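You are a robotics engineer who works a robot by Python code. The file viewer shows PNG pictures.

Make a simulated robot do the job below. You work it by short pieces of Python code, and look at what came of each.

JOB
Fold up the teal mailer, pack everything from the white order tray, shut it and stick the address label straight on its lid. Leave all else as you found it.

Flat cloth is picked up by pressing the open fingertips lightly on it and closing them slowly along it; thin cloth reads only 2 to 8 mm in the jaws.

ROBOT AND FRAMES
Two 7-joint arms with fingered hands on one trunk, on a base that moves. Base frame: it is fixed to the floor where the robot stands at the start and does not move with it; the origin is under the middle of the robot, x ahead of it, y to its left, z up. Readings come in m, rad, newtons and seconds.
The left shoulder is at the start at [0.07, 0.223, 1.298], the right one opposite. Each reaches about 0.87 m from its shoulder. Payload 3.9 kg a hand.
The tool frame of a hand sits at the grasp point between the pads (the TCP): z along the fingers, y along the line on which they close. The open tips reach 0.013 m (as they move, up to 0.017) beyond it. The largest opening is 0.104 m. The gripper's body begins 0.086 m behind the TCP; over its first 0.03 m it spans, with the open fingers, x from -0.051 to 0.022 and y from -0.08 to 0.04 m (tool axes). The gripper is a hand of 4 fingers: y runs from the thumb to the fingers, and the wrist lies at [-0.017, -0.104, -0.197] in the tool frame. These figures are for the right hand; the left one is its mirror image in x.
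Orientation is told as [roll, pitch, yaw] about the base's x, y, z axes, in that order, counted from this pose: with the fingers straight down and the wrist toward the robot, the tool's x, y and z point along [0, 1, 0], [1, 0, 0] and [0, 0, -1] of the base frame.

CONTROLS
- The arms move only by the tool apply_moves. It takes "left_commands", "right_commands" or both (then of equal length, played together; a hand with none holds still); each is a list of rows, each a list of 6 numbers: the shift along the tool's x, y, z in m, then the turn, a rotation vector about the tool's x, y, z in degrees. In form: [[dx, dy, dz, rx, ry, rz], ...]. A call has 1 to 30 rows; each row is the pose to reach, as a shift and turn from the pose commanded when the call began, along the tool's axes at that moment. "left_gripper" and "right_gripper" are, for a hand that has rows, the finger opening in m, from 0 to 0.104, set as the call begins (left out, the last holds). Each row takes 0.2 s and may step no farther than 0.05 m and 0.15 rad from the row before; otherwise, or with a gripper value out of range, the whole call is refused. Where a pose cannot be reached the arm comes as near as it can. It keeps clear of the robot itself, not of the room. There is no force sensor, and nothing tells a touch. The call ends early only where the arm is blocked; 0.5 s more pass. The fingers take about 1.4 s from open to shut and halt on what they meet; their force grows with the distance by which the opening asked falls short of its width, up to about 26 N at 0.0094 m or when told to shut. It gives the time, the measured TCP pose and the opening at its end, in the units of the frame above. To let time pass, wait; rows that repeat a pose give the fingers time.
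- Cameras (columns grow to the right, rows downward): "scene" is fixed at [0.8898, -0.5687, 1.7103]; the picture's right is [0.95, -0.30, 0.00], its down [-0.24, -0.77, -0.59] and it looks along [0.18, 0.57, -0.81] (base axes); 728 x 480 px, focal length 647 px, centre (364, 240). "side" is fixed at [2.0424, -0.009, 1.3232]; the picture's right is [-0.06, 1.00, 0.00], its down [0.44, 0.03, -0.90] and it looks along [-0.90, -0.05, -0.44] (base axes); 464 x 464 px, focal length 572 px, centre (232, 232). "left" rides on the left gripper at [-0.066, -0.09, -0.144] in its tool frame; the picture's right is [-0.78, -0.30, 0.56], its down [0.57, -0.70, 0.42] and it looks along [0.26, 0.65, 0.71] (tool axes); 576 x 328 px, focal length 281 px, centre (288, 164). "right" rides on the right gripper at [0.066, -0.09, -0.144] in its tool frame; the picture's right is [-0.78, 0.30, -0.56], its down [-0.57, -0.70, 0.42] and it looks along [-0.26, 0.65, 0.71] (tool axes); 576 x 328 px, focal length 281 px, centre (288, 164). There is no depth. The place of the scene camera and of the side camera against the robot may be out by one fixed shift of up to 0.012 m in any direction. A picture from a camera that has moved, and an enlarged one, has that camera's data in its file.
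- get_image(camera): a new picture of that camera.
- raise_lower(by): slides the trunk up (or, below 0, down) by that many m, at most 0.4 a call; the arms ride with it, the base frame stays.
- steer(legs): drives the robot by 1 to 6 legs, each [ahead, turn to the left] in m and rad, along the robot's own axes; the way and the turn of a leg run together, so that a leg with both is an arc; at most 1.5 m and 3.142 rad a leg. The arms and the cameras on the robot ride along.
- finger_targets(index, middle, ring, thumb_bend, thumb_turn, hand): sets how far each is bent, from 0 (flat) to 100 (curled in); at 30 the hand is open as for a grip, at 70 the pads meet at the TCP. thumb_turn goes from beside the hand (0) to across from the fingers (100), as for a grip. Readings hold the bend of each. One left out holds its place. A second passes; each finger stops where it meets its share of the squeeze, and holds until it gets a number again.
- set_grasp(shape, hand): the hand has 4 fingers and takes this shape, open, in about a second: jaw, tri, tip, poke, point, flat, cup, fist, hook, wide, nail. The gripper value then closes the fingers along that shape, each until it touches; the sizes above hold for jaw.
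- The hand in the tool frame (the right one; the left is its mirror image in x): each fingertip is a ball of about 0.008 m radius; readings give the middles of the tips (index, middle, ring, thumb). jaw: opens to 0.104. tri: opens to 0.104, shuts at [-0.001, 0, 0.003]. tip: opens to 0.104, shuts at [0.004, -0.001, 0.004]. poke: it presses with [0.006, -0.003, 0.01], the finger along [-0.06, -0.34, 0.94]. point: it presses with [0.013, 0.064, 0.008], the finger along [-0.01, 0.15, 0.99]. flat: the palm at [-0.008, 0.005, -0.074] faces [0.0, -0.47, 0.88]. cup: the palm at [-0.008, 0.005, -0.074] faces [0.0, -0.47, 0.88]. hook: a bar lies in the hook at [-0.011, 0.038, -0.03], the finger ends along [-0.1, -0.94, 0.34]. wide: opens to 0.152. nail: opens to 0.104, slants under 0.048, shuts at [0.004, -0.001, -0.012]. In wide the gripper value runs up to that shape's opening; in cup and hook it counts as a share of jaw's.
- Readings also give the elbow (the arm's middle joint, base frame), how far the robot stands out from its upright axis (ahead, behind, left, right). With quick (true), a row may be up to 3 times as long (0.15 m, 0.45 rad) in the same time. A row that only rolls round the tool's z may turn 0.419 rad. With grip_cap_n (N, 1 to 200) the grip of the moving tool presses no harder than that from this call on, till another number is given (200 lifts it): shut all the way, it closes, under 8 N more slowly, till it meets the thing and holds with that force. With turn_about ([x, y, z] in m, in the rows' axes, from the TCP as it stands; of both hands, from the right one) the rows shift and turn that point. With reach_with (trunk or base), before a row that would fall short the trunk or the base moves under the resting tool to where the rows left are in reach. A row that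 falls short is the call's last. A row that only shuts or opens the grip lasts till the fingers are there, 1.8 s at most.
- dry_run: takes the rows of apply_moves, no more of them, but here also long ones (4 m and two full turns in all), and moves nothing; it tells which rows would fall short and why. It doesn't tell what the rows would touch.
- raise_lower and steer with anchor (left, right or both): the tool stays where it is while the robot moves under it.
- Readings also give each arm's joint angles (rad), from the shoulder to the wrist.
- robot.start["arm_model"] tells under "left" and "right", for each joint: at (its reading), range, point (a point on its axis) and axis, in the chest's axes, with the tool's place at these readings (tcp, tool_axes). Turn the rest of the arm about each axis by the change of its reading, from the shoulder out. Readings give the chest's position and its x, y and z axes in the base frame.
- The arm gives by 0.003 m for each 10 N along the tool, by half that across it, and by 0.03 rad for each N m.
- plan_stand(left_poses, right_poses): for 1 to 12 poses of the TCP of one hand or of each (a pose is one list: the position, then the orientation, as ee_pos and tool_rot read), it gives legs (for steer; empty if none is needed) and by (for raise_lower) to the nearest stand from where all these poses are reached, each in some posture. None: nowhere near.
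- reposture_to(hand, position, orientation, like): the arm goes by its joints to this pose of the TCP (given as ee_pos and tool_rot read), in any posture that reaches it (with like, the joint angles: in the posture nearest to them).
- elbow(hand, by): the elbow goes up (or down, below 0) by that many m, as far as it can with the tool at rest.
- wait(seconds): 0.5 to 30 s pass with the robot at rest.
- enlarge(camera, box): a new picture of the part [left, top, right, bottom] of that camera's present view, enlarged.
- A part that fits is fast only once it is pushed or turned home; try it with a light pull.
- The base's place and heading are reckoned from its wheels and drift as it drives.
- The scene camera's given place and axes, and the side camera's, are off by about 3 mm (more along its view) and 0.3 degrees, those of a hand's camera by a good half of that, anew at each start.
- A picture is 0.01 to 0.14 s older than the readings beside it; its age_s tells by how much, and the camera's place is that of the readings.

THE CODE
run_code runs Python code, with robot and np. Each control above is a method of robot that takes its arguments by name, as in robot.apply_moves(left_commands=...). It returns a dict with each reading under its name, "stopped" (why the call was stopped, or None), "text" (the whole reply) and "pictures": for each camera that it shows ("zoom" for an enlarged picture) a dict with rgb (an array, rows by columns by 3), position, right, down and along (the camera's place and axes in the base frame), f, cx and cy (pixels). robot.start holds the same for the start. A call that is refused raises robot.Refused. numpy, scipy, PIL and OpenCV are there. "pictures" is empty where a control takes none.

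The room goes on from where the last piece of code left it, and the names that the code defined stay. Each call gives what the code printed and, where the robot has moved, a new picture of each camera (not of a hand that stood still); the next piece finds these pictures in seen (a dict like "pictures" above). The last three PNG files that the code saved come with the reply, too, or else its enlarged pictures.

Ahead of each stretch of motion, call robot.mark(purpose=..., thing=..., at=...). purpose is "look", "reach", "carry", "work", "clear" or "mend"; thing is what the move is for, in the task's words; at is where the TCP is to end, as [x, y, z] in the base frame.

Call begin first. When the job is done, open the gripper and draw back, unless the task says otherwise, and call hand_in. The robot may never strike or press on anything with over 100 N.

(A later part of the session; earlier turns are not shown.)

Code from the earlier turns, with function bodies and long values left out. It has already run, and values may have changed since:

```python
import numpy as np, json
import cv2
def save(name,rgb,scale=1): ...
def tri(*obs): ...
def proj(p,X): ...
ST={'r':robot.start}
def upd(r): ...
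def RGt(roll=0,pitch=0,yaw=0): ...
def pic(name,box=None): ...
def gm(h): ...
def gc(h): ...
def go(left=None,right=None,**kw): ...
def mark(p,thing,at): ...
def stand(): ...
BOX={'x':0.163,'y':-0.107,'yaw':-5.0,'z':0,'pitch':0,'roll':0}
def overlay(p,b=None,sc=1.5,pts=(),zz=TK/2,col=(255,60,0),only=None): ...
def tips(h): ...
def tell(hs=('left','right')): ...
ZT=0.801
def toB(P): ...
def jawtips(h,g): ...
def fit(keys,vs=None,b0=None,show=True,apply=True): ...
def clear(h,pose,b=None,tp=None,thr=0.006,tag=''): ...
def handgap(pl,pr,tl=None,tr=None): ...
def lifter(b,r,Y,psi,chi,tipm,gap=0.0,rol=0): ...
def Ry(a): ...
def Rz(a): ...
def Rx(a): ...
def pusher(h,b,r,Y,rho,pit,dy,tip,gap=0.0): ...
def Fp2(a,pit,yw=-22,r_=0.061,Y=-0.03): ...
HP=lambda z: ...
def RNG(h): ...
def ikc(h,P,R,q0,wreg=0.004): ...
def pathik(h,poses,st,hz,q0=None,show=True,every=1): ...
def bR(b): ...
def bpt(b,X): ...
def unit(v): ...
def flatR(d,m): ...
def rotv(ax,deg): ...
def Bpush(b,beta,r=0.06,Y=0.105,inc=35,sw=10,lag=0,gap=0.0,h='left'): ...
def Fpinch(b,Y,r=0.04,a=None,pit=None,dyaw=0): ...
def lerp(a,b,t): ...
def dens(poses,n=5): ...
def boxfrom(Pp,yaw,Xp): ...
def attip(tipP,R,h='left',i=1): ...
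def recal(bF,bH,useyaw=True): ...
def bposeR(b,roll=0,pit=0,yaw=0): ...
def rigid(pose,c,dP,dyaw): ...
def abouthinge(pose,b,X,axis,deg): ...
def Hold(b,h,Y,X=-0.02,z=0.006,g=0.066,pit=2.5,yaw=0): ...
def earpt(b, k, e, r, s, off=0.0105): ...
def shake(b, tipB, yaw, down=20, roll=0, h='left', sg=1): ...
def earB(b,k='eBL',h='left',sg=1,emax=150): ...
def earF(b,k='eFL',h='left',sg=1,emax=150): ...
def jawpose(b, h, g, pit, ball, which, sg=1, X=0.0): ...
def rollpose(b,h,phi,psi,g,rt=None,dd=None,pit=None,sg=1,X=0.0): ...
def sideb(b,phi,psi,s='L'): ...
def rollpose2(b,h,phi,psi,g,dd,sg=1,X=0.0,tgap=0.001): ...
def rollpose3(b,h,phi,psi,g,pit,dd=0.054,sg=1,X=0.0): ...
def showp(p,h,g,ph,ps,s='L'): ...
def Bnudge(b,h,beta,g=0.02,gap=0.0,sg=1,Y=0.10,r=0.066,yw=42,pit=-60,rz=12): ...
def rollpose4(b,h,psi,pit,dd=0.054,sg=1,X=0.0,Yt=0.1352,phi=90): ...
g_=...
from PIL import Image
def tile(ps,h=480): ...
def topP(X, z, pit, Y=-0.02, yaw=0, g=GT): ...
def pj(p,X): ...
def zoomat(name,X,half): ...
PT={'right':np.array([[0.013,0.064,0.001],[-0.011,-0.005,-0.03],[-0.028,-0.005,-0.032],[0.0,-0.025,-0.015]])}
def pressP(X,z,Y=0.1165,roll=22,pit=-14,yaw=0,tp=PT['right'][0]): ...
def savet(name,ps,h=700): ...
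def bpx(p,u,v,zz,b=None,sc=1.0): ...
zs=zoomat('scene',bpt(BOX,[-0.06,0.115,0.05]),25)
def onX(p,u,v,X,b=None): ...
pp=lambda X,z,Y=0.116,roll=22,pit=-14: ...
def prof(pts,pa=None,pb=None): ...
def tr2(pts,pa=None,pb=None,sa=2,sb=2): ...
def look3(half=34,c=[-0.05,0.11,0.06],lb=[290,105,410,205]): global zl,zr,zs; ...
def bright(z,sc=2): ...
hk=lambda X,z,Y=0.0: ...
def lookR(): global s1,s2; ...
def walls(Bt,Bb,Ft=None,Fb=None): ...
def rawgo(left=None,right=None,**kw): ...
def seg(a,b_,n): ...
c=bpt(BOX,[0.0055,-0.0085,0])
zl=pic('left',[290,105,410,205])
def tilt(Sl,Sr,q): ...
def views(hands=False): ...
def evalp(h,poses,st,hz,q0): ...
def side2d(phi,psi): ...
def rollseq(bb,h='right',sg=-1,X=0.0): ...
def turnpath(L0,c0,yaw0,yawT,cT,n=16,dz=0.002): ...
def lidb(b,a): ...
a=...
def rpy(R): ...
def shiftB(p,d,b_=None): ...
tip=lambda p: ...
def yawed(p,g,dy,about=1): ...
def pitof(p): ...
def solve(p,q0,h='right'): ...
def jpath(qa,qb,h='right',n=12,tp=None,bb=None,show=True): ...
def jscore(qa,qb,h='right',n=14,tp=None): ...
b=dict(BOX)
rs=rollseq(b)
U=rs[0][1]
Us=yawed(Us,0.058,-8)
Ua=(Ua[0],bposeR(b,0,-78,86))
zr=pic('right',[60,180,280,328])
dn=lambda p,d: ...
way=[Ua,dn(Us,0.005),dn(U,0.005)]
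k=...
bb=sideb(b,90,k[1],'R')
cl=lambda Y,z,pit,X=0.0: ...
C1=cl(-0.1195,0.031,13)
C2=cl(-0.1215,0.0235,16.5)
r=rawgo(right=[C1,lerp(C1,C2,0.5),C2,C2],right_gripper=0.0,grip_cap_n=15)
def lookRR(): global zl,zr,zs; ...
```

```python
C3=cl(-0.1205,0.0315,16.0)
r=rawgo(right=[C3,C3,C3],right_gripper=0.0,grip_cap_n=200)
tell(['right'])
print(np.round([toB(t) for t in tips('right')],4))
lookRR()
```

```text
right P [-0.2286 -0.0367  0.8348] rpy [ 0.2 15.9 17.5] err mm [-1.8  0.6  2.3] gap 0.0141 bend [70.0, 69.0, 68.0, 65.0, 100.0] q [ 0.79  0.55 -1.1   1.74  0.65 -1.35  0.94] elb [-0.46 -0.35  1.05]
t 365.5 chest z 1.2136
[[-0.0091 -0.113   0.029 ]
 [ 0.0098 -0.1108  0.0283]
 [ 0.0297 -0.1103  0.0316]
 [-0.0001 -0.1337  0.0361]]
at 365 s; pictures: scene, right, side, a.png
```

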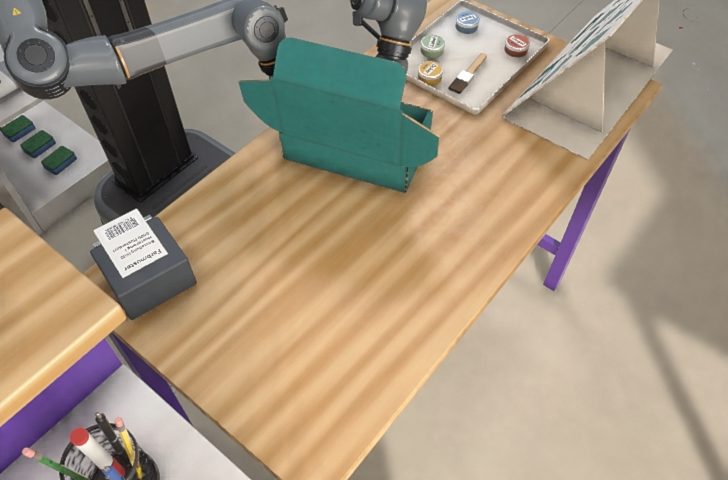

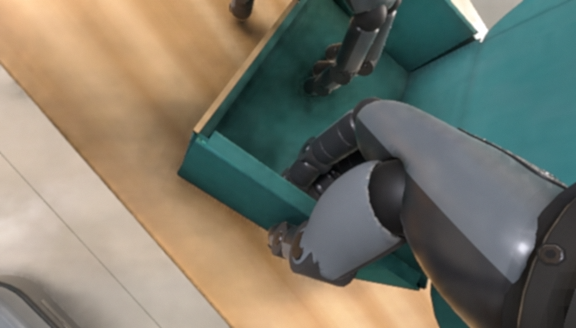

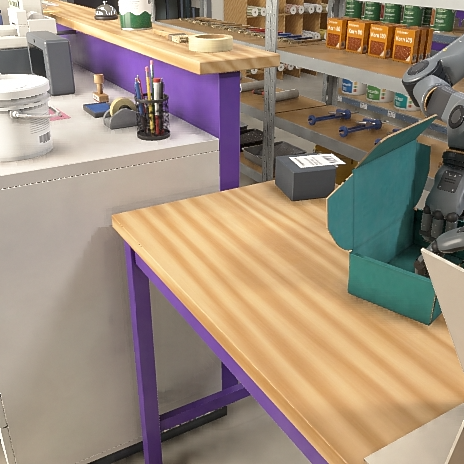

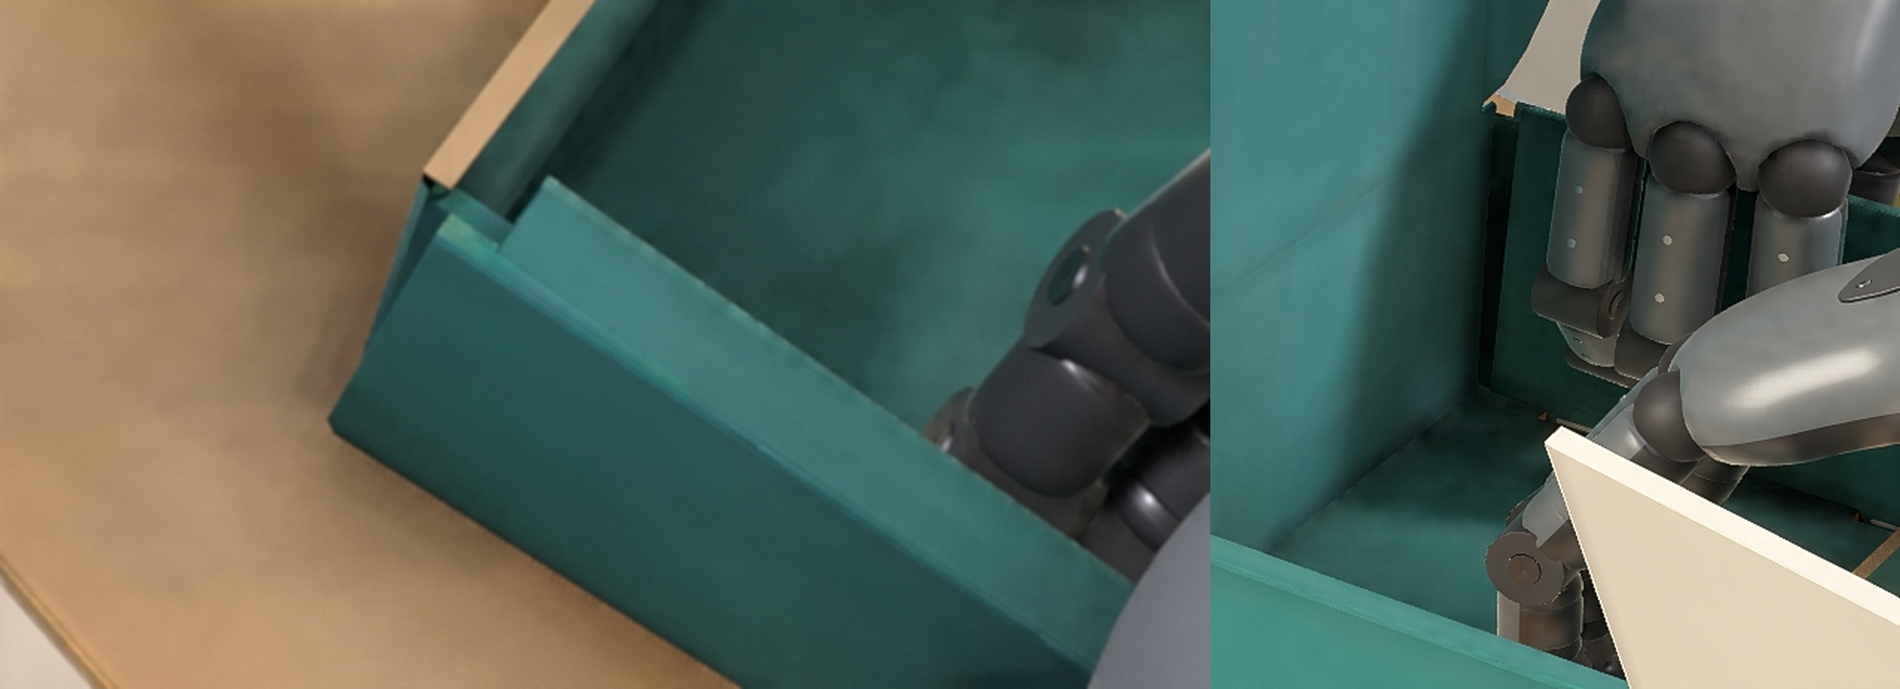

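```python
zr0,zs0=zr,zs
C4=cl(-0.1215,0.0195,17.0)
r=rawgo(right=seg(C3,C4,3))
tell(['right'])
print(np.round([toB(t) for t in tips('right')],4))
lookRR()
```

```text
right P [-0.2272 -0.0358  0.832 ] rpy [ 0.3 16.  17.8] err mm [ 0.4  1.8 11.5] gap 0.0118 bend [71.0, 70.0, 69.0, 65.0, 100.0] q [ 0.79  0.54 -1.1   1.72  0.65 -1.34  0.93] elb [-0.46 -0.36  1.05]
t 366.4 chest z 1.2137
[[-0.0099 -0.1128  0.0263]
 [ 0.0094 -0.1109  0.0274]
 [ 0.0289 -0.1096  0.0287]
 [ 0.0005 -0.1326  0.0335]]
at 367 s; pictures: scene, right, side, a.png
```

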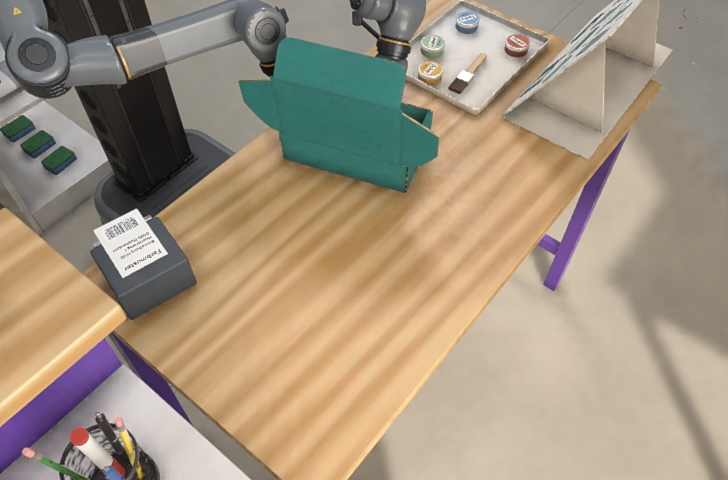

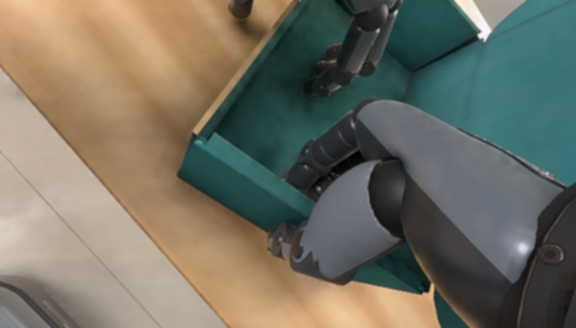

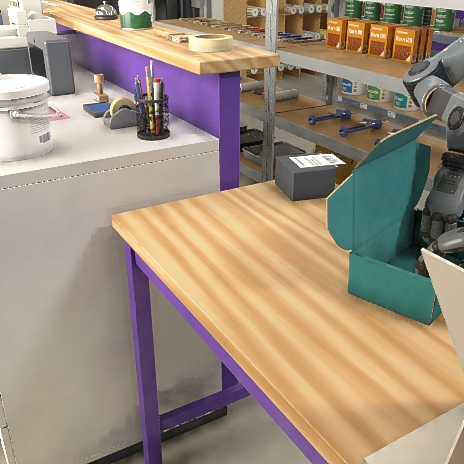

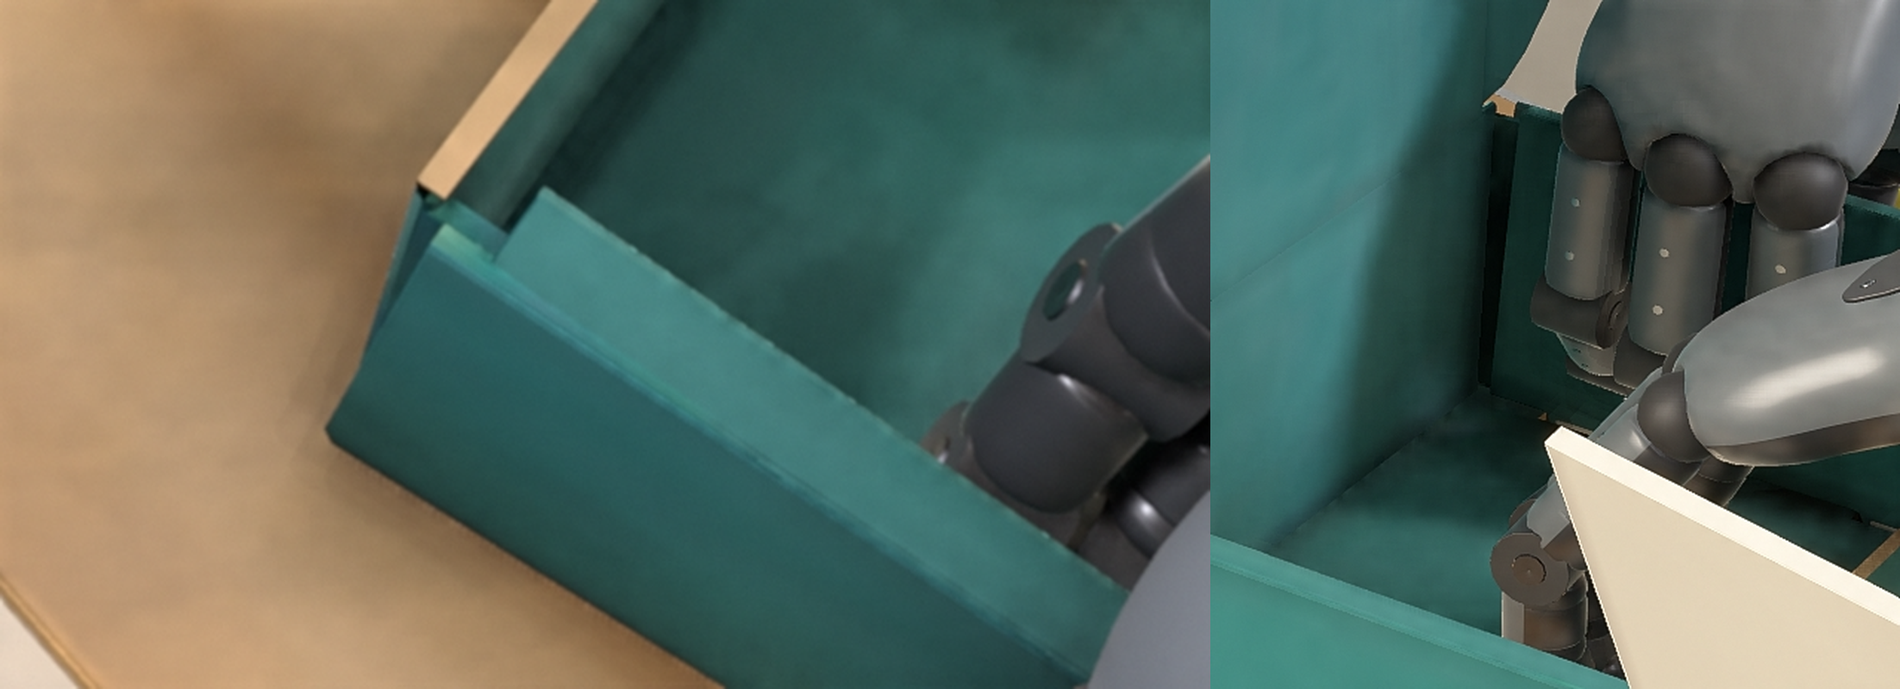

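```python
def crop(p,box,s=4):
    im=Image.fromarray(p['rgb']).crop(box); return np.array(im.resize((im.width*s,im.height*s),Image.LANCZOS))
print(zs['rgb'].shape)
H=zs['rgb'].shape[0]; k=H/690
bx=[int(v*k) for v in (270,370,400,470)]; bx2=[int(v*k) for v in (560,460,690,560)]
a=np.hstack([crop(zs0,bx,5),crop(zs0,bx2,5)[:crop(zs0,bx,5).shape[0]]]); c=np.hstack([crop(zs,bx,5),crop(zs,bx2,5)[:crop(zs,bx,5).shape[0]]])
g_=lambda im:(255*(im/255.)**0.6).astype(np.uint8)
save('a.png',np.vstack([g_(a),g_(c)]))
b1=fit(['x','y','yaw','B','lid'],b0=sideb(dict(BOX,eFR=90,eBR=90),90,180,'R'),show=False)
```

```text
(464, 464, 3)
Traceback (most recent call last):
  File "code224", line 6, in <module>
    a=np.hstack([crop(zs0,bx,5),crop(zs0,bx2,5)[:crop(zs0,bx,5).shape[0]]]); c=np.hstack([crop(zs,bx,5),crop(zs,bx2,5)[:crop(zs,bx,5).shape[0]]])
ValueError: all the input array dimensions except for the concatenation axis must match exactly, but along dimension 0, the array at index 0 has size 340 and the array at index 1 has size 335
at 367 s; pictures: none, as the robot has not moved
```

```python
bx=[180,245,270,315]; bx2=[374,305,464,375]
g_=lambda im:(255*(np.asarray(im)/255.)**0.6).astype(np.uint8)
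def tabs(p): return g_(np.hstack([crop(p,bx,7),crop(p,bx2,7)]))
save('a.png',np.vstack([tabs(zs0),tabs(zs)]))
b1=fit(['x','y','yaw','B','lid'],b0=sideb(dict(BOX,eFR=90,eBR=90),90,180,'R'),show=False)
```

```text
fit {'x': -0.1086, 'y': -0.0009, 'yaw': -71.4127, 'B': 87.4925, 'lid': -3.4751} cost 2487 -> 1393
at 367 s; pictures: a.png
```

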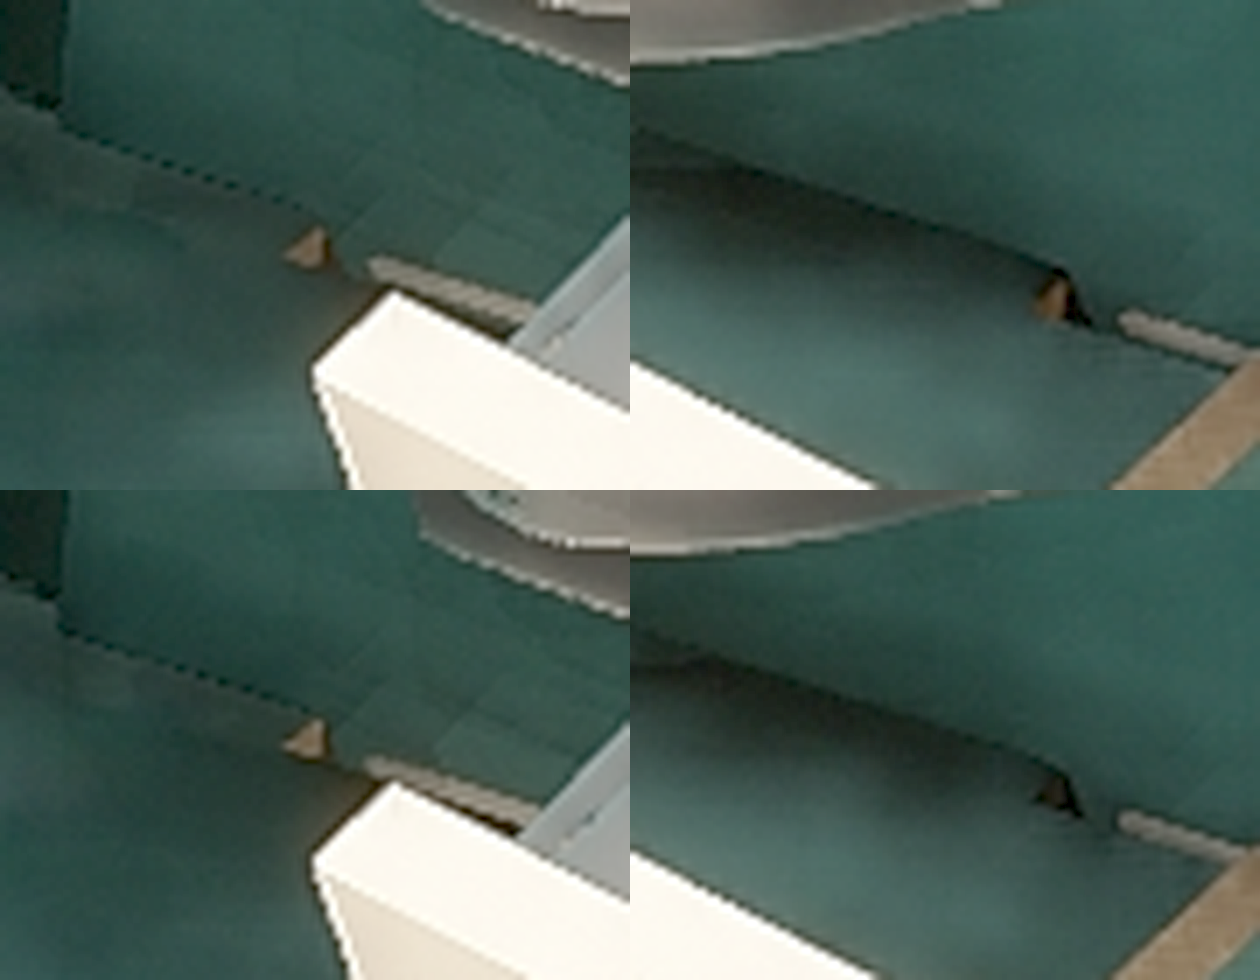

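```python
bn=dict(BOX)
th=tips('right')[3]
ax=bR(b)@np.array([1.0,0,0])
def pitched(p,c,deg):
    Rd=rotv(ax,deg); return (Rd@(p[0]-c)+c,Rd@p[1])
C5=pitched(C4,th-np.array([0,0,0.0115]),-7); C5=dn(C5,0.0035)
print('pitch',np.degrees(rpy(C5[1])).round(1),np.round(toB(C5[0]),4),handgap(gm('left'),(C5[0]+np.array([0,0,0.013]),C5[1])))
clear('right',(C5[0]+np.array([0,0,0.013]),C5[1]),bn,thr=0.004)
if abs(np.degrees(rpy(C5[1]))[1]-24)<1:
    zs1=zs
    r=rawgo(right=seg(C4,C5,3))
    tell(['right']); print(np.round([toB(t) for t in tips('right')],4))
    lookRR()
    save('b.png',np.vstack([tabs(zs1),tabs(zs)]))
```

```text
pitch [ 0.  24.  17.9] [-0.0031 -0.125   0.0147] (0.041, 'idx1', 'idx1')
 right eFR/idx3:2 eFR/idxT:-6 eFR/th2:2 eBR/mid3:4 eBR/midT:-4 eBR/ringT:-2 oR/idx3:2 oR/idxT:-6 oR/mid3:4 oR/midT:-4 oR/ringT:-2 oR/th1:-2 oR/th2:-1 oR/th3:3 sR/th1:-1 sR/th2:-0 iR/idx2:1 iR/idx3:-7 iR/idxT:-5 iR/mid2:3 iR/mid3:-5 iR/midT:-6 iR/ring2:3 iR/ring3:-4 iR/ringT:-8
right P [-0.226  -0.0338  0.8303] rpy [ 0.2 21.8 17.7] err mm [ 2.1  4.  14.6] gap 0.0134 bend [71.0, 70.0, 70.0, 64.0, 100.0] q [ 0.84  0.49 -1.08  1.62  0.76 -1.4   0.88] elb [-0.45 -0.34  1.06]
t 367.4 chest z 1.2146
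[[-0.0139 -0.115   0.0242]
 [ 0.0049 -0.1127  0.0248]
 [ 0.0231 -0.1126  0.0264]
 [-0.0053 -0.1344  0.0317]]
at 367 s; pictures: scene, right, side, a.png, b.png
```

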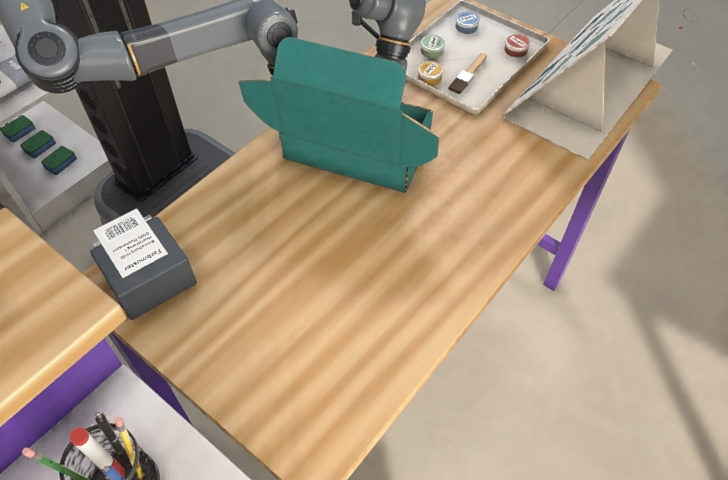

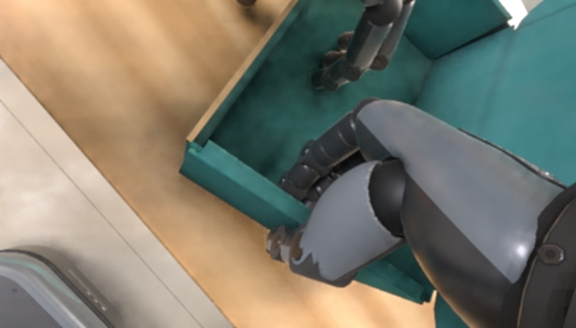

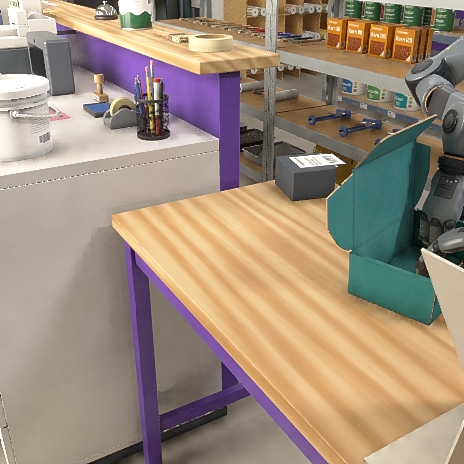

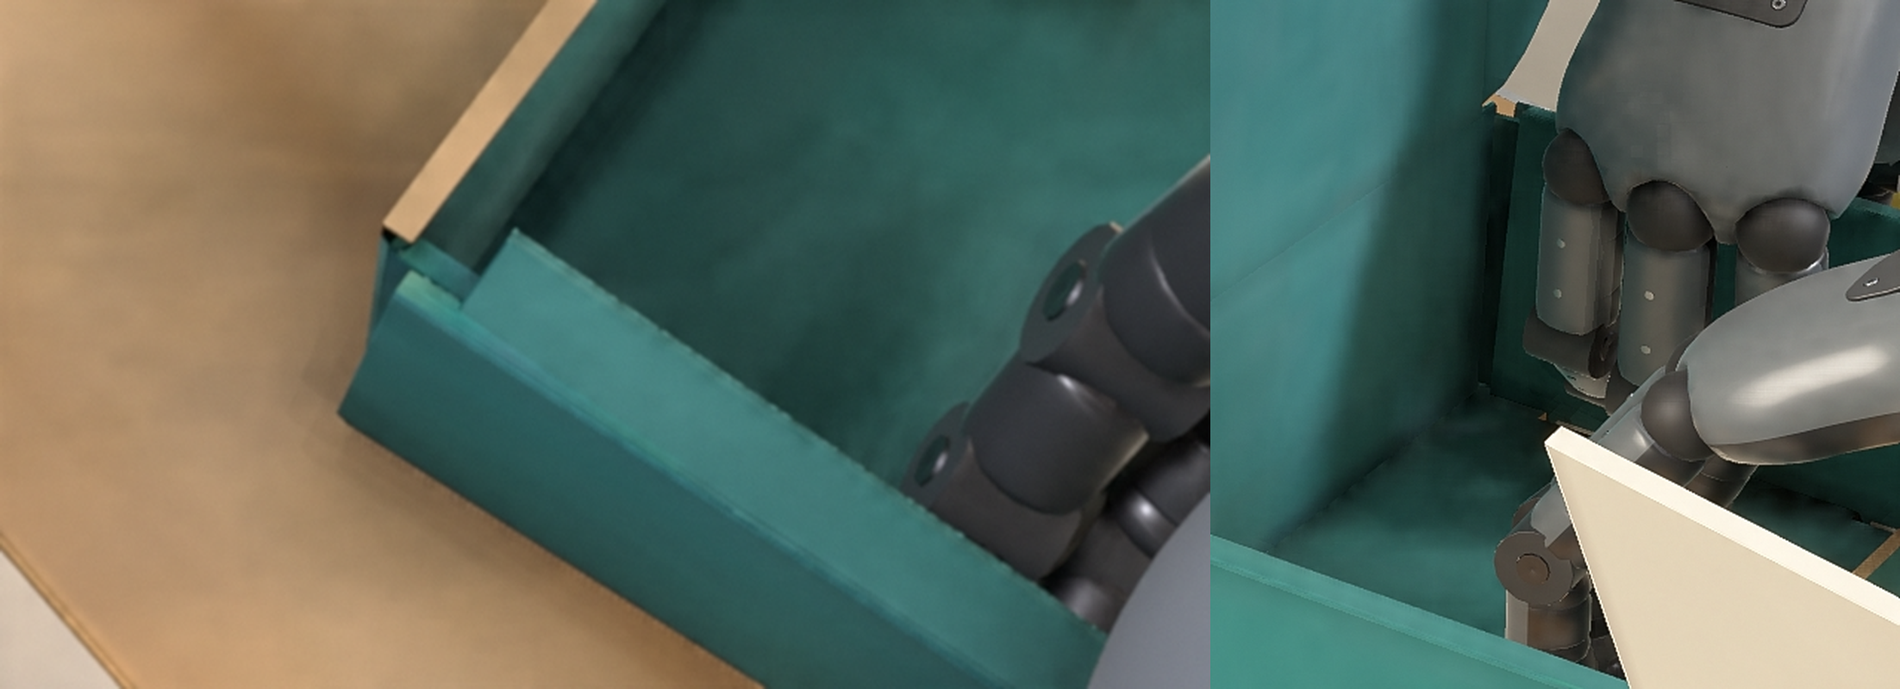

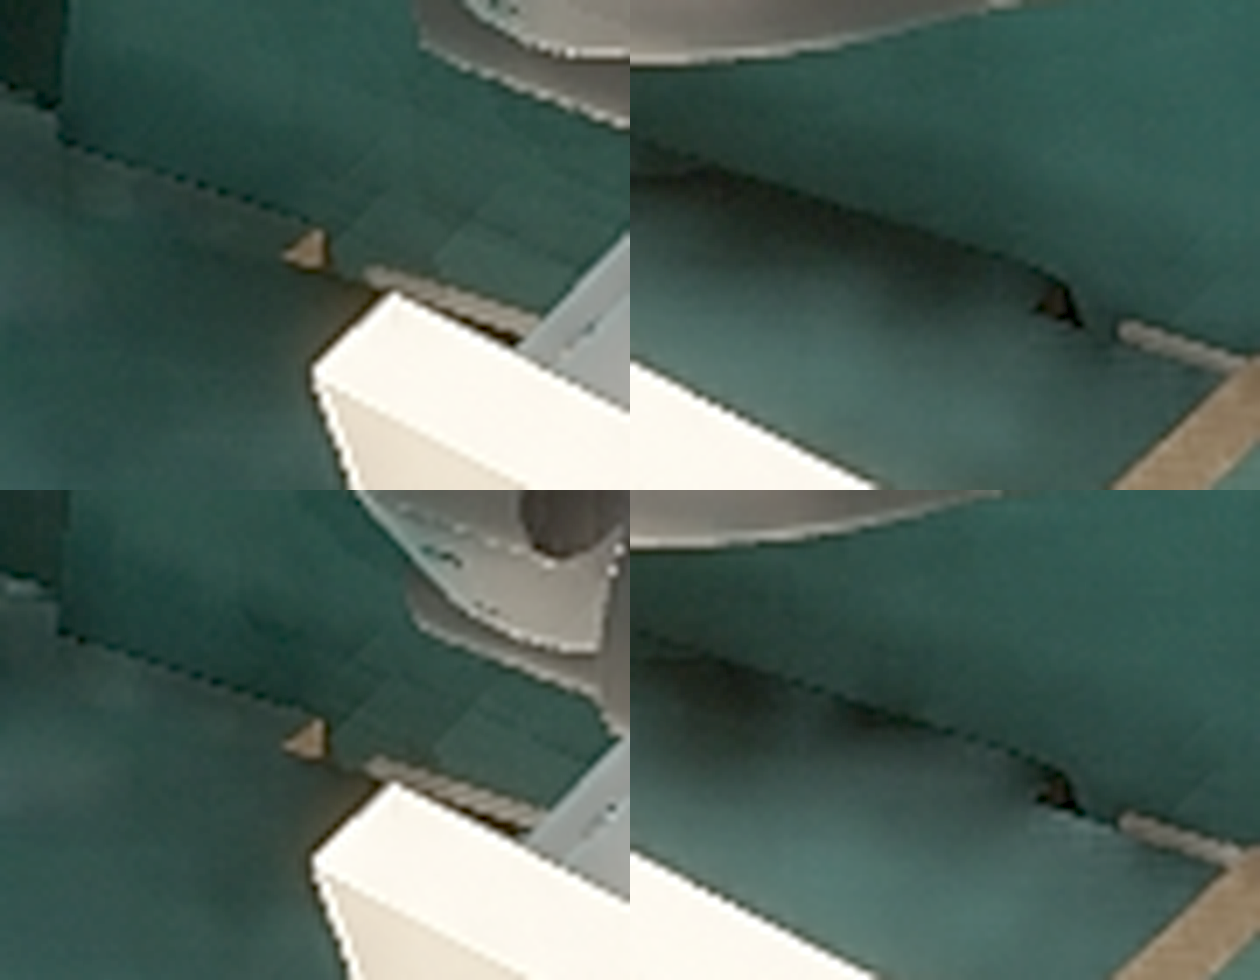

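```python
b=dict(BOX)
Pm,Rm_=gm('right')
Cc=(Pm+np.array([0,0,-0.0025]),bposeR(b,0,19,89.3))
La=gc('left'); Lu=(bpt(b,[-0.082,0.0,0.112]),La[1])
tpL=np.array([-0.0127,0.0635,-0.0005])
def ppl(X,z,Y=-0.1175,roll=-22,pit=-14,bb=None):
    bb=bb or b; R=bR(bb)@rotv([1,0,0],roll)@RGt(0,pit,0); return (bpt(bb,[X,Y,z])-R@tpL,R)
PTL=PT['right']*np.array([-1,1,1])
for X in (-0.05,-0.042):
    p=ppl(X,0.083); print(X,handgap(p,(Pm,Cc[1]),PTL,None),np.round(p[0],3)); clear('left',p,b,tp=PTL,thr=0.012)
pre=ppl(-0.062,0.112,-0.10)
print([handgap(p,(Pm,Cc[1]),PTL,None)[0] for p in dens([Lu,pre,ppl(-0.05,0.095)],3)])
for p in dens([Lu,pre],3): clear('left',p,b,tp=PTL,thr=0.015)
print(evalp('left',dens([La,Lu,pre,ppl(-0.05,0.057)],3),stand(),1.214,None))
```

```text
-0.05 (0.024, 'idxT', 'th1') [-0.25   0.069  0.865]
 left F/mid1:10 F/mid2:10 F/ring1:6 F/ring2:8 eFR/idx3:7 eFR/idxT:0 oR/idx2:11 oR/idx3:4 oR/idxT:-3 sR/idx2:8 sR/idx3:1 sR/idxT:-5 iR/idx2:10 iR/idx3:3 iR/idxT:-2
-0.042 (0.017, 'idxT', 'th1') [-0.247  0.062  0.865]
 left F/mid1:9 F/mid2:6 F/ring1:4 F/ring2:3 eFR/idx3:7 eFR/idxT:0 oR/idx2:11 oR/idx3:4 oR/idxT:-3 sR/idx2:8 sR/idx3:1 sR/idxT:-5 iR/idx2:10 iR/idx3:3 iR/idxT:-2
[0.034, 0.01, 0.009, 0.028, 0.028, 0.027, 0.024]
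 left 
 left 
 left 
 left 
(np.float64(0.0), np.float64(0.68), np.float64(1.26))
at 367 s; pictures: none, as the robot has not moved
```

```python
Rnow=(Pm,Cc[1])
Lv=(bpt(b,[-0.072,0.004,0.075]),La[1])
Lu=(bpt(b,[-0.105,-0.01,0.118]),La[1])
for p in dens([La,Lv,Lu],3): print(handgap(p,Rnow,jawtips('left',0.066),None)[0],end=' '); clear('left',p,b,tp=jawtips('left',0.066),thr=0.008)
for pit in (-14,-10):
    p=ppl(-0.048,0.081,pit=pit); print(pit,handgap(p,Rnow,PTL,None)); clear('left',p,b,tp=PTL,thr=0.012)
pre=ppl(-0.068,0.108,-0.095,pit=-10,roll=-18)
print([handgap(p,Rnow,PTL,None) for p in dens([Lu,pre,ppl(-0.048,0.095,pit=-10)],3)])
```

```text
0.043  left base/idx3:1 base/idxT:-6 base/mid2:5 base/mid3:-1 base/midT:-7 base/ring3:4 base/ringT:-3 table/idx3:4 table/idxT:-3 table/mid2:8 table/mid3:2 table/midT:-4 table/ring3:7 table/ringT:0 table/thT:2
0.04  left 
0.039  left 
0.038  left 
0.037  left 
0.04  left 
0.044  left 
-14 (0.023, 'idxT', 'th1')
 left F/mid1:7 F/mid2:8 F/ring1:4 F/ring2:5 eFR/idx3:5 eFR/idxT:-2 oR/idx2:10 oR/idx3:2 oR/idxT:-5 sR/idx2:6 sR/idx3:-1 sR/idxT:-7 iR/idx2:8 iR/idx3:1 iR/idxT:-4
-10 (0.023, 'idxT', 'th1')
 left F/mid1:9 F/mid2:9 F/ring1:5 F/ring2:6 eFR/idx3:6 eFR/idxT:-2 oR/idx2:10 oR/idx3:2 oR/idxT:-5 sR/idx2:7 sR/idx3:-1 sR/idxT:-7 iR/idx2:8 iR/idx3:1 iR/idxT:-4
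[(0.032, 'idxT', 'palm'), (0.019, 'idxT', 'palm'), (0.021, 'idxT', 'palm'), (0.033, 'idxT', 'palm'), (0.03, 'idx2', 'palm'), (0.026, 'idx2', 'palm'), (0.022, 'idxT', 'th1')]
at 367 s; pictures: none, as the robot has not moved
```

```python
PP=lambda X,z,Y=-0.119: ppl(X,z,Y,roll=-19,pit=-12)
mark('reach','top of the mailer inner wall (R end)',PP(-0.048,0.094)[0])
ll=[La]+seg(La,Lv,3)+seg(Lv,Lu,2)
rr=seg(gc('right'),Cc,2)+[Cc]*4
r=rawgo(left=ll,right=rr)
if not r.get('stopped'):
    r=upd(robot.set_grasp(shape='point',hand='left'))
    print(np.round(ST['r']['left_fingertips'],4))
    r=go(left=[pre,PP(-0.048,0.095)],step=0.03,rstep=0.12)
tell()
print(np.round([toB(t) for t in tips('right')],4), np.round(toB(tips('left')[0]),4))
def look4():
    global zl,zr,zs
    zl=zoomat('left',bpt(b,[-0.058,-0.12,0.07]),40); zr=zoomat('right',bpt(b,[-0.058,-0.12,0.07]),45); zs=zoomat('side',bpt(b,[0.0,-0.115,0.04]),42)
    savet('a.png',[zl,zr],900); save('b.png',tabs(zs))
look4()
```

```text
[[-0.0131  0.0659 -0.0016]
 [ 0.0111 -0.0075 -0.0506]
 [ 0.0299 -0.0105 -0.0549]
 [-0.021   0.0334 -0.0256]]
left P [-0.2453  0.0668  0.8796] rpy [-19.4 -11.6 -67.4] err mm [ 4.  -1.1  0.7] gap 0.0962 bend [30.0, 100.0, 100.0, 99.0, 86.0] q [ 0.38  0.62 -0.34  1.74  1.49 -1.34 -0.57] elb [-0.56  0.34  1.  ]
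right P [-0.2232 -0.0348  0.8303] rpy [-0.1 18.3 17.9] err mm [ 2.7 -1.   2.5] gap 0.0116 bend [71.0, 70.0, 70.0, 65.0, 100.0] q [ 0.81  0.51 -1.09  1.68  0.7  -1.37  0.91] elb [-0.46 -0.35  1.05]
t 372.7 chest z 1.2141
[[-0.0125 -0.111   0.025 ]
 [ 0.0066 -0.1105  0.0234]
 [ 0.0249 -0.11    0.0271]
 [-0.004  -0.132   0.0312]] [-0.0464 -0.1159  0.0958]
at 373 s; pictures: scene, right, left, side, a.png, b.png
```

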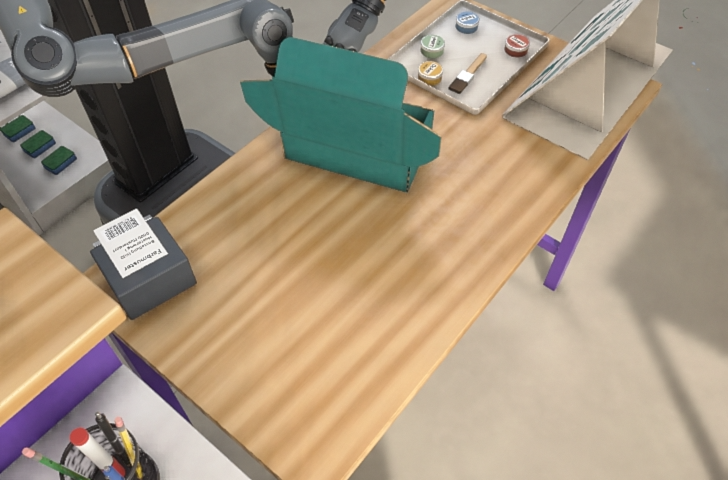

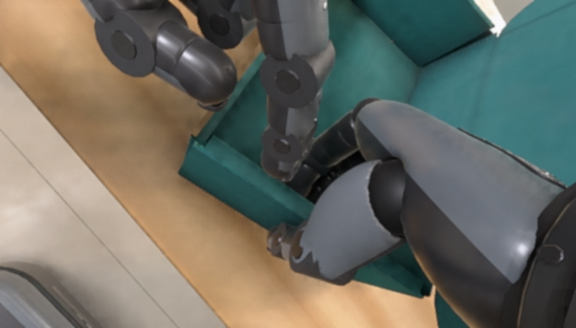

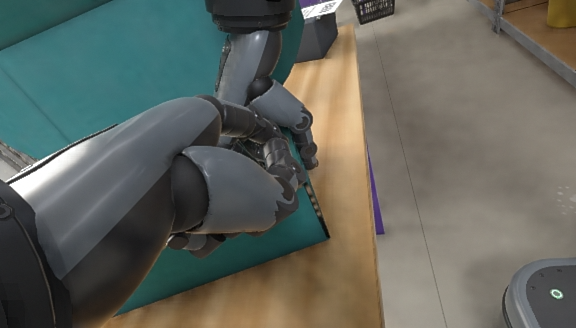

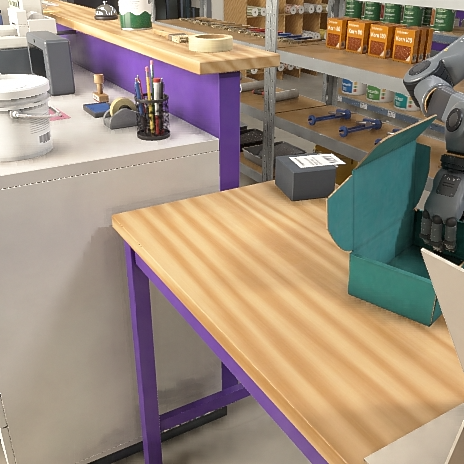

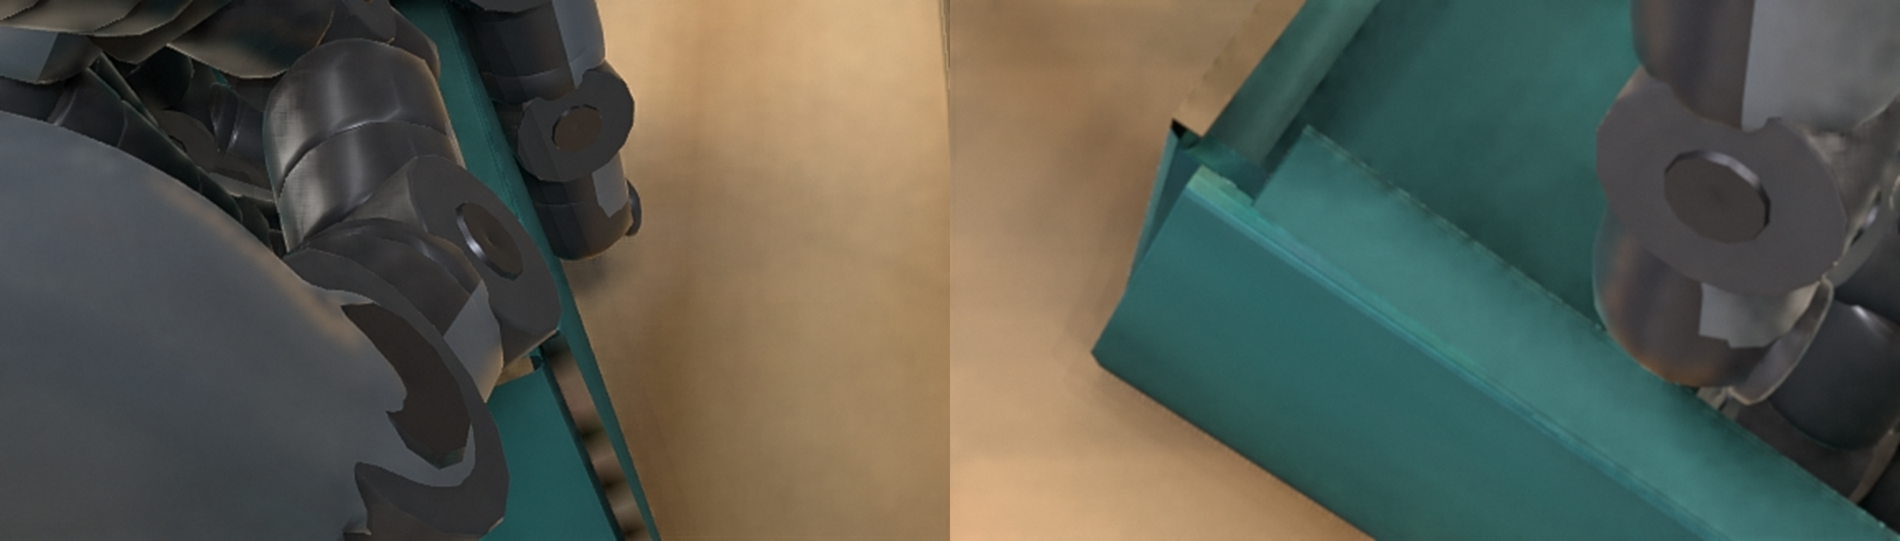

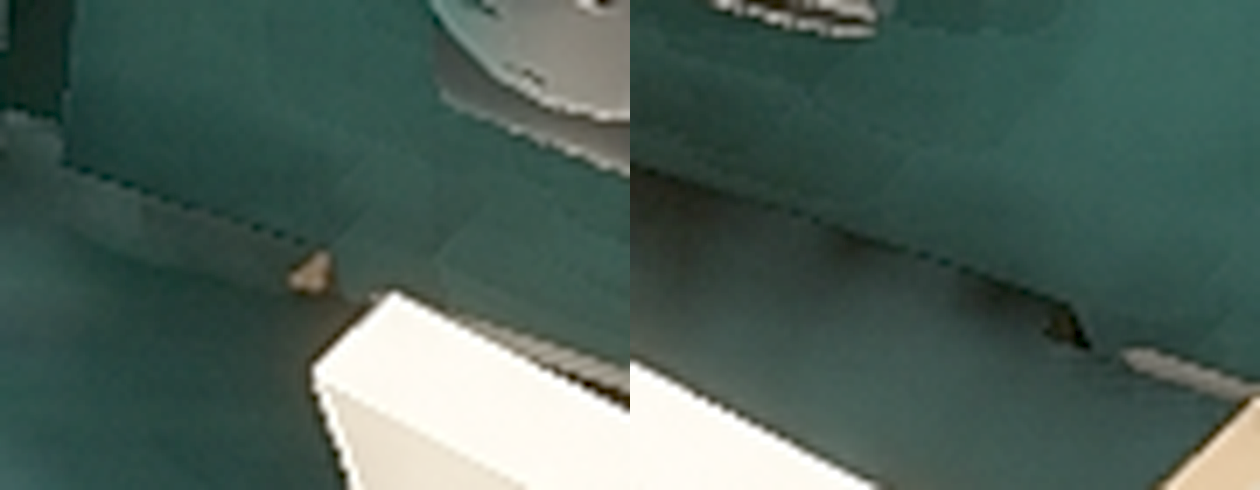

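```python
print(zl['rgb'].shape,zr['rgb'].shape, np.round(toB(zl['position']),3), np.round(toB(zr['position']),3))
sl=zl['rgb'].shape[1]/950; sr=zr['rgb'].shape[1]/950
Lp=lambda u,v:(zl,u*sl,v*sl); Rp=lambda u,v:(zr,(u-950)*sr,v*sr)
for n,(a,c) in {'F top outer end':((540,368),(1172,122)),'outer wall top corner':((565,335),(1190,185))}.items():
    X,e=tri(Lp(*a),Rp(*c)); print(n,np.round(toB(X),4),round(e,4))
for n,(u,v,z) in {'spine inner corner':(1307,125,0.080),'spine notch':(1252,203,0.078),'outer corner':(1190,185,0.0763),'spine inner mid':(1600,330,0.080),'outer edge mid':(1560,430,0.0763),'bottom':(1095,358,0.001)}.items():
    print(n,bpx(zr,(u-950)*sr,v*sr,z))
for n,(u,v,z) in {'outer top':(565,335,0.0763),'outer top far':(470,60,0.0763)}.items(): print('L',n,bpx(zl,u*sl,v*sl,z))
ball=tips('left')[0]
def circ(p,pts,sc):
    im=cv2.resize(np.ascontiguousarray(p['rgb']),None,fx=sc,fy=sc,interpolation=cv2.INTER_CUBIC)
    for X,rad,col in pts:
        q=proj(p,X)*sc; d=(X-p['position'])@p['along']; cv2.circle(im,(int(q[0]),int(q[1])),max(2,int(rad*p['f']/d*sc)),col,1,cv2.LINE_AA)
    return im
foot=ball.copy(); foot[2]=ZT+0.079
pts=[(ball,0.008,(255,255,0)),(foot,0.0003,(255,0,255))]
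savet('a.png',[circ(zl,pts,1.65),circ(zr,pts,1.65)],900)
```

```text
(328, 576, 3) (328, 576, 3) [-0.227 -0.133  0.213] [-0.072 -0.16   0.194]
F top outer end [-0.0794 -0.1229  0.0729] 0.0008
outer wall top corner [-0.076  -0.1264  0.073 ] 0.0011
spine inner corner [-0.0717 -0.119   0.08  ]
spine notch [-0.0716 -0.1253  0.078 ]
outer corner [-0.0757 -0.1261  0.0763]
spine inner mid [-0.0465 -0.1192  0.08  ]
outer edge mid [-0.0444 -0.1261  0.0763]
bottom [-0.0751 -0.1264  0.001 ]
L outer top [-0.08   -0.1276  0.0763]
L outer top far [-0.0256 -0.1278  0.0763]
at 373 s; pictures: a.png
```

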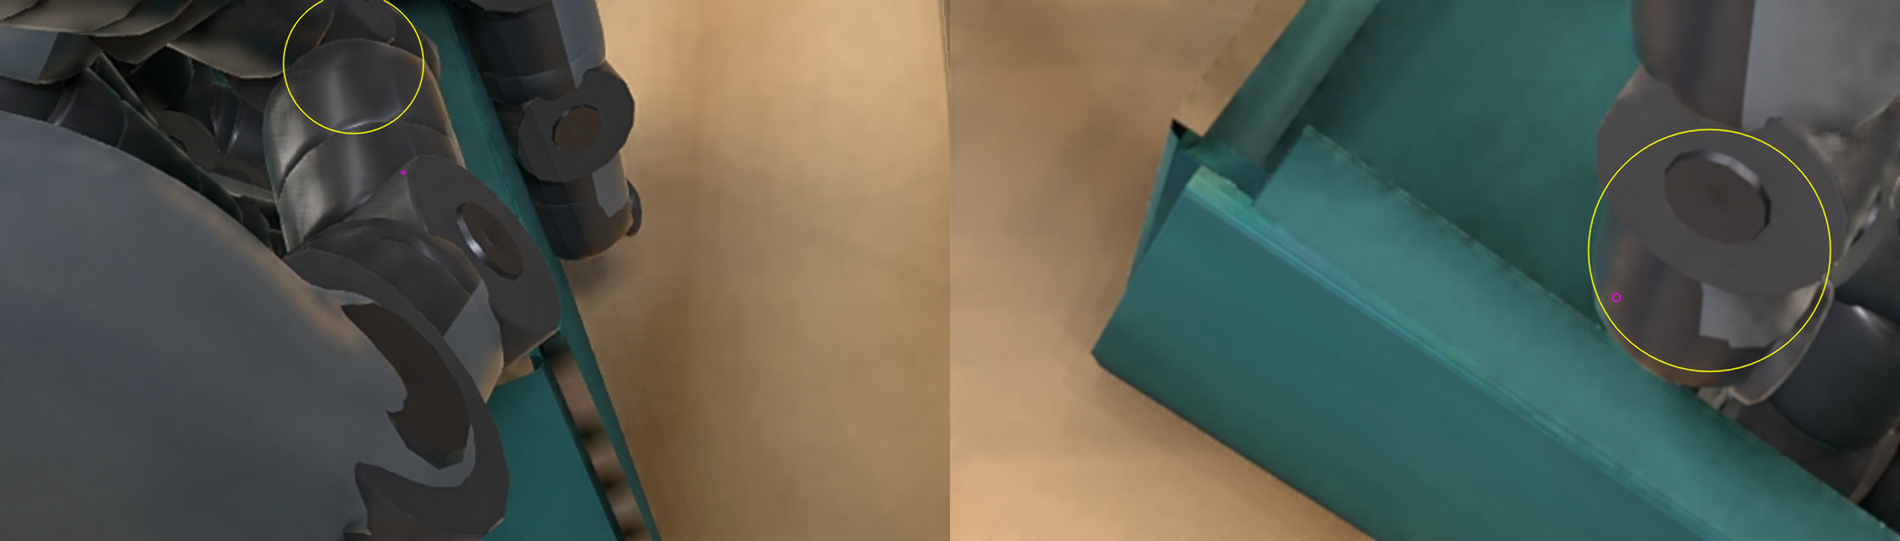

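```python
Yp=-0.121; Xp=-0.048
mark('work','top of the mailer inner wall (R end)',PP(Xp,0.083,Yp)[0])
Rc=gc('right')
r=rawgo(left=[PP(Xp,0.090,Yp),PP(Xp,0.084,Yp),PP(Xp,0.076,Yp),PP(Xp,0.067,Yp)],right=[Rc]*4,right_gripper=0.0,grip_cap_n=12)
tell()
print(np.round(toB(tips('left')[0]),4))
look4()
```

```text
left P [-0.246   0.0687  0.8572] rpy [-19.6 -12.9 -67.1] err mm [5.2 1.5 6.3] gap 0.0 bend [23.0, 100.0, 100.0, 99.0, 86.0] q [ 0.35  0.6  -0.34  1.7   1.5  -1.31 -0.64] elb [-0.56  0.33  1.  ]
right P [-0.2234 -0.0345  0.8301] rpy [-0.2 18.6 17.7] err mm [ 2.5 -0.8  2.3] gap 0.0129 bend [70.0, 69.0, 69.0, 65.0, 100.0] q [ 0.82  0.51 -1.09  1.68  0.7  -1.37  0.91] elb [-0.46 -0.35  1.05]
t 374.0 chest z 1.2153
[-0.0426 -0.1161  0.079 ]
at 374 s; pictures: scene, left, side, a.png, b.png
```

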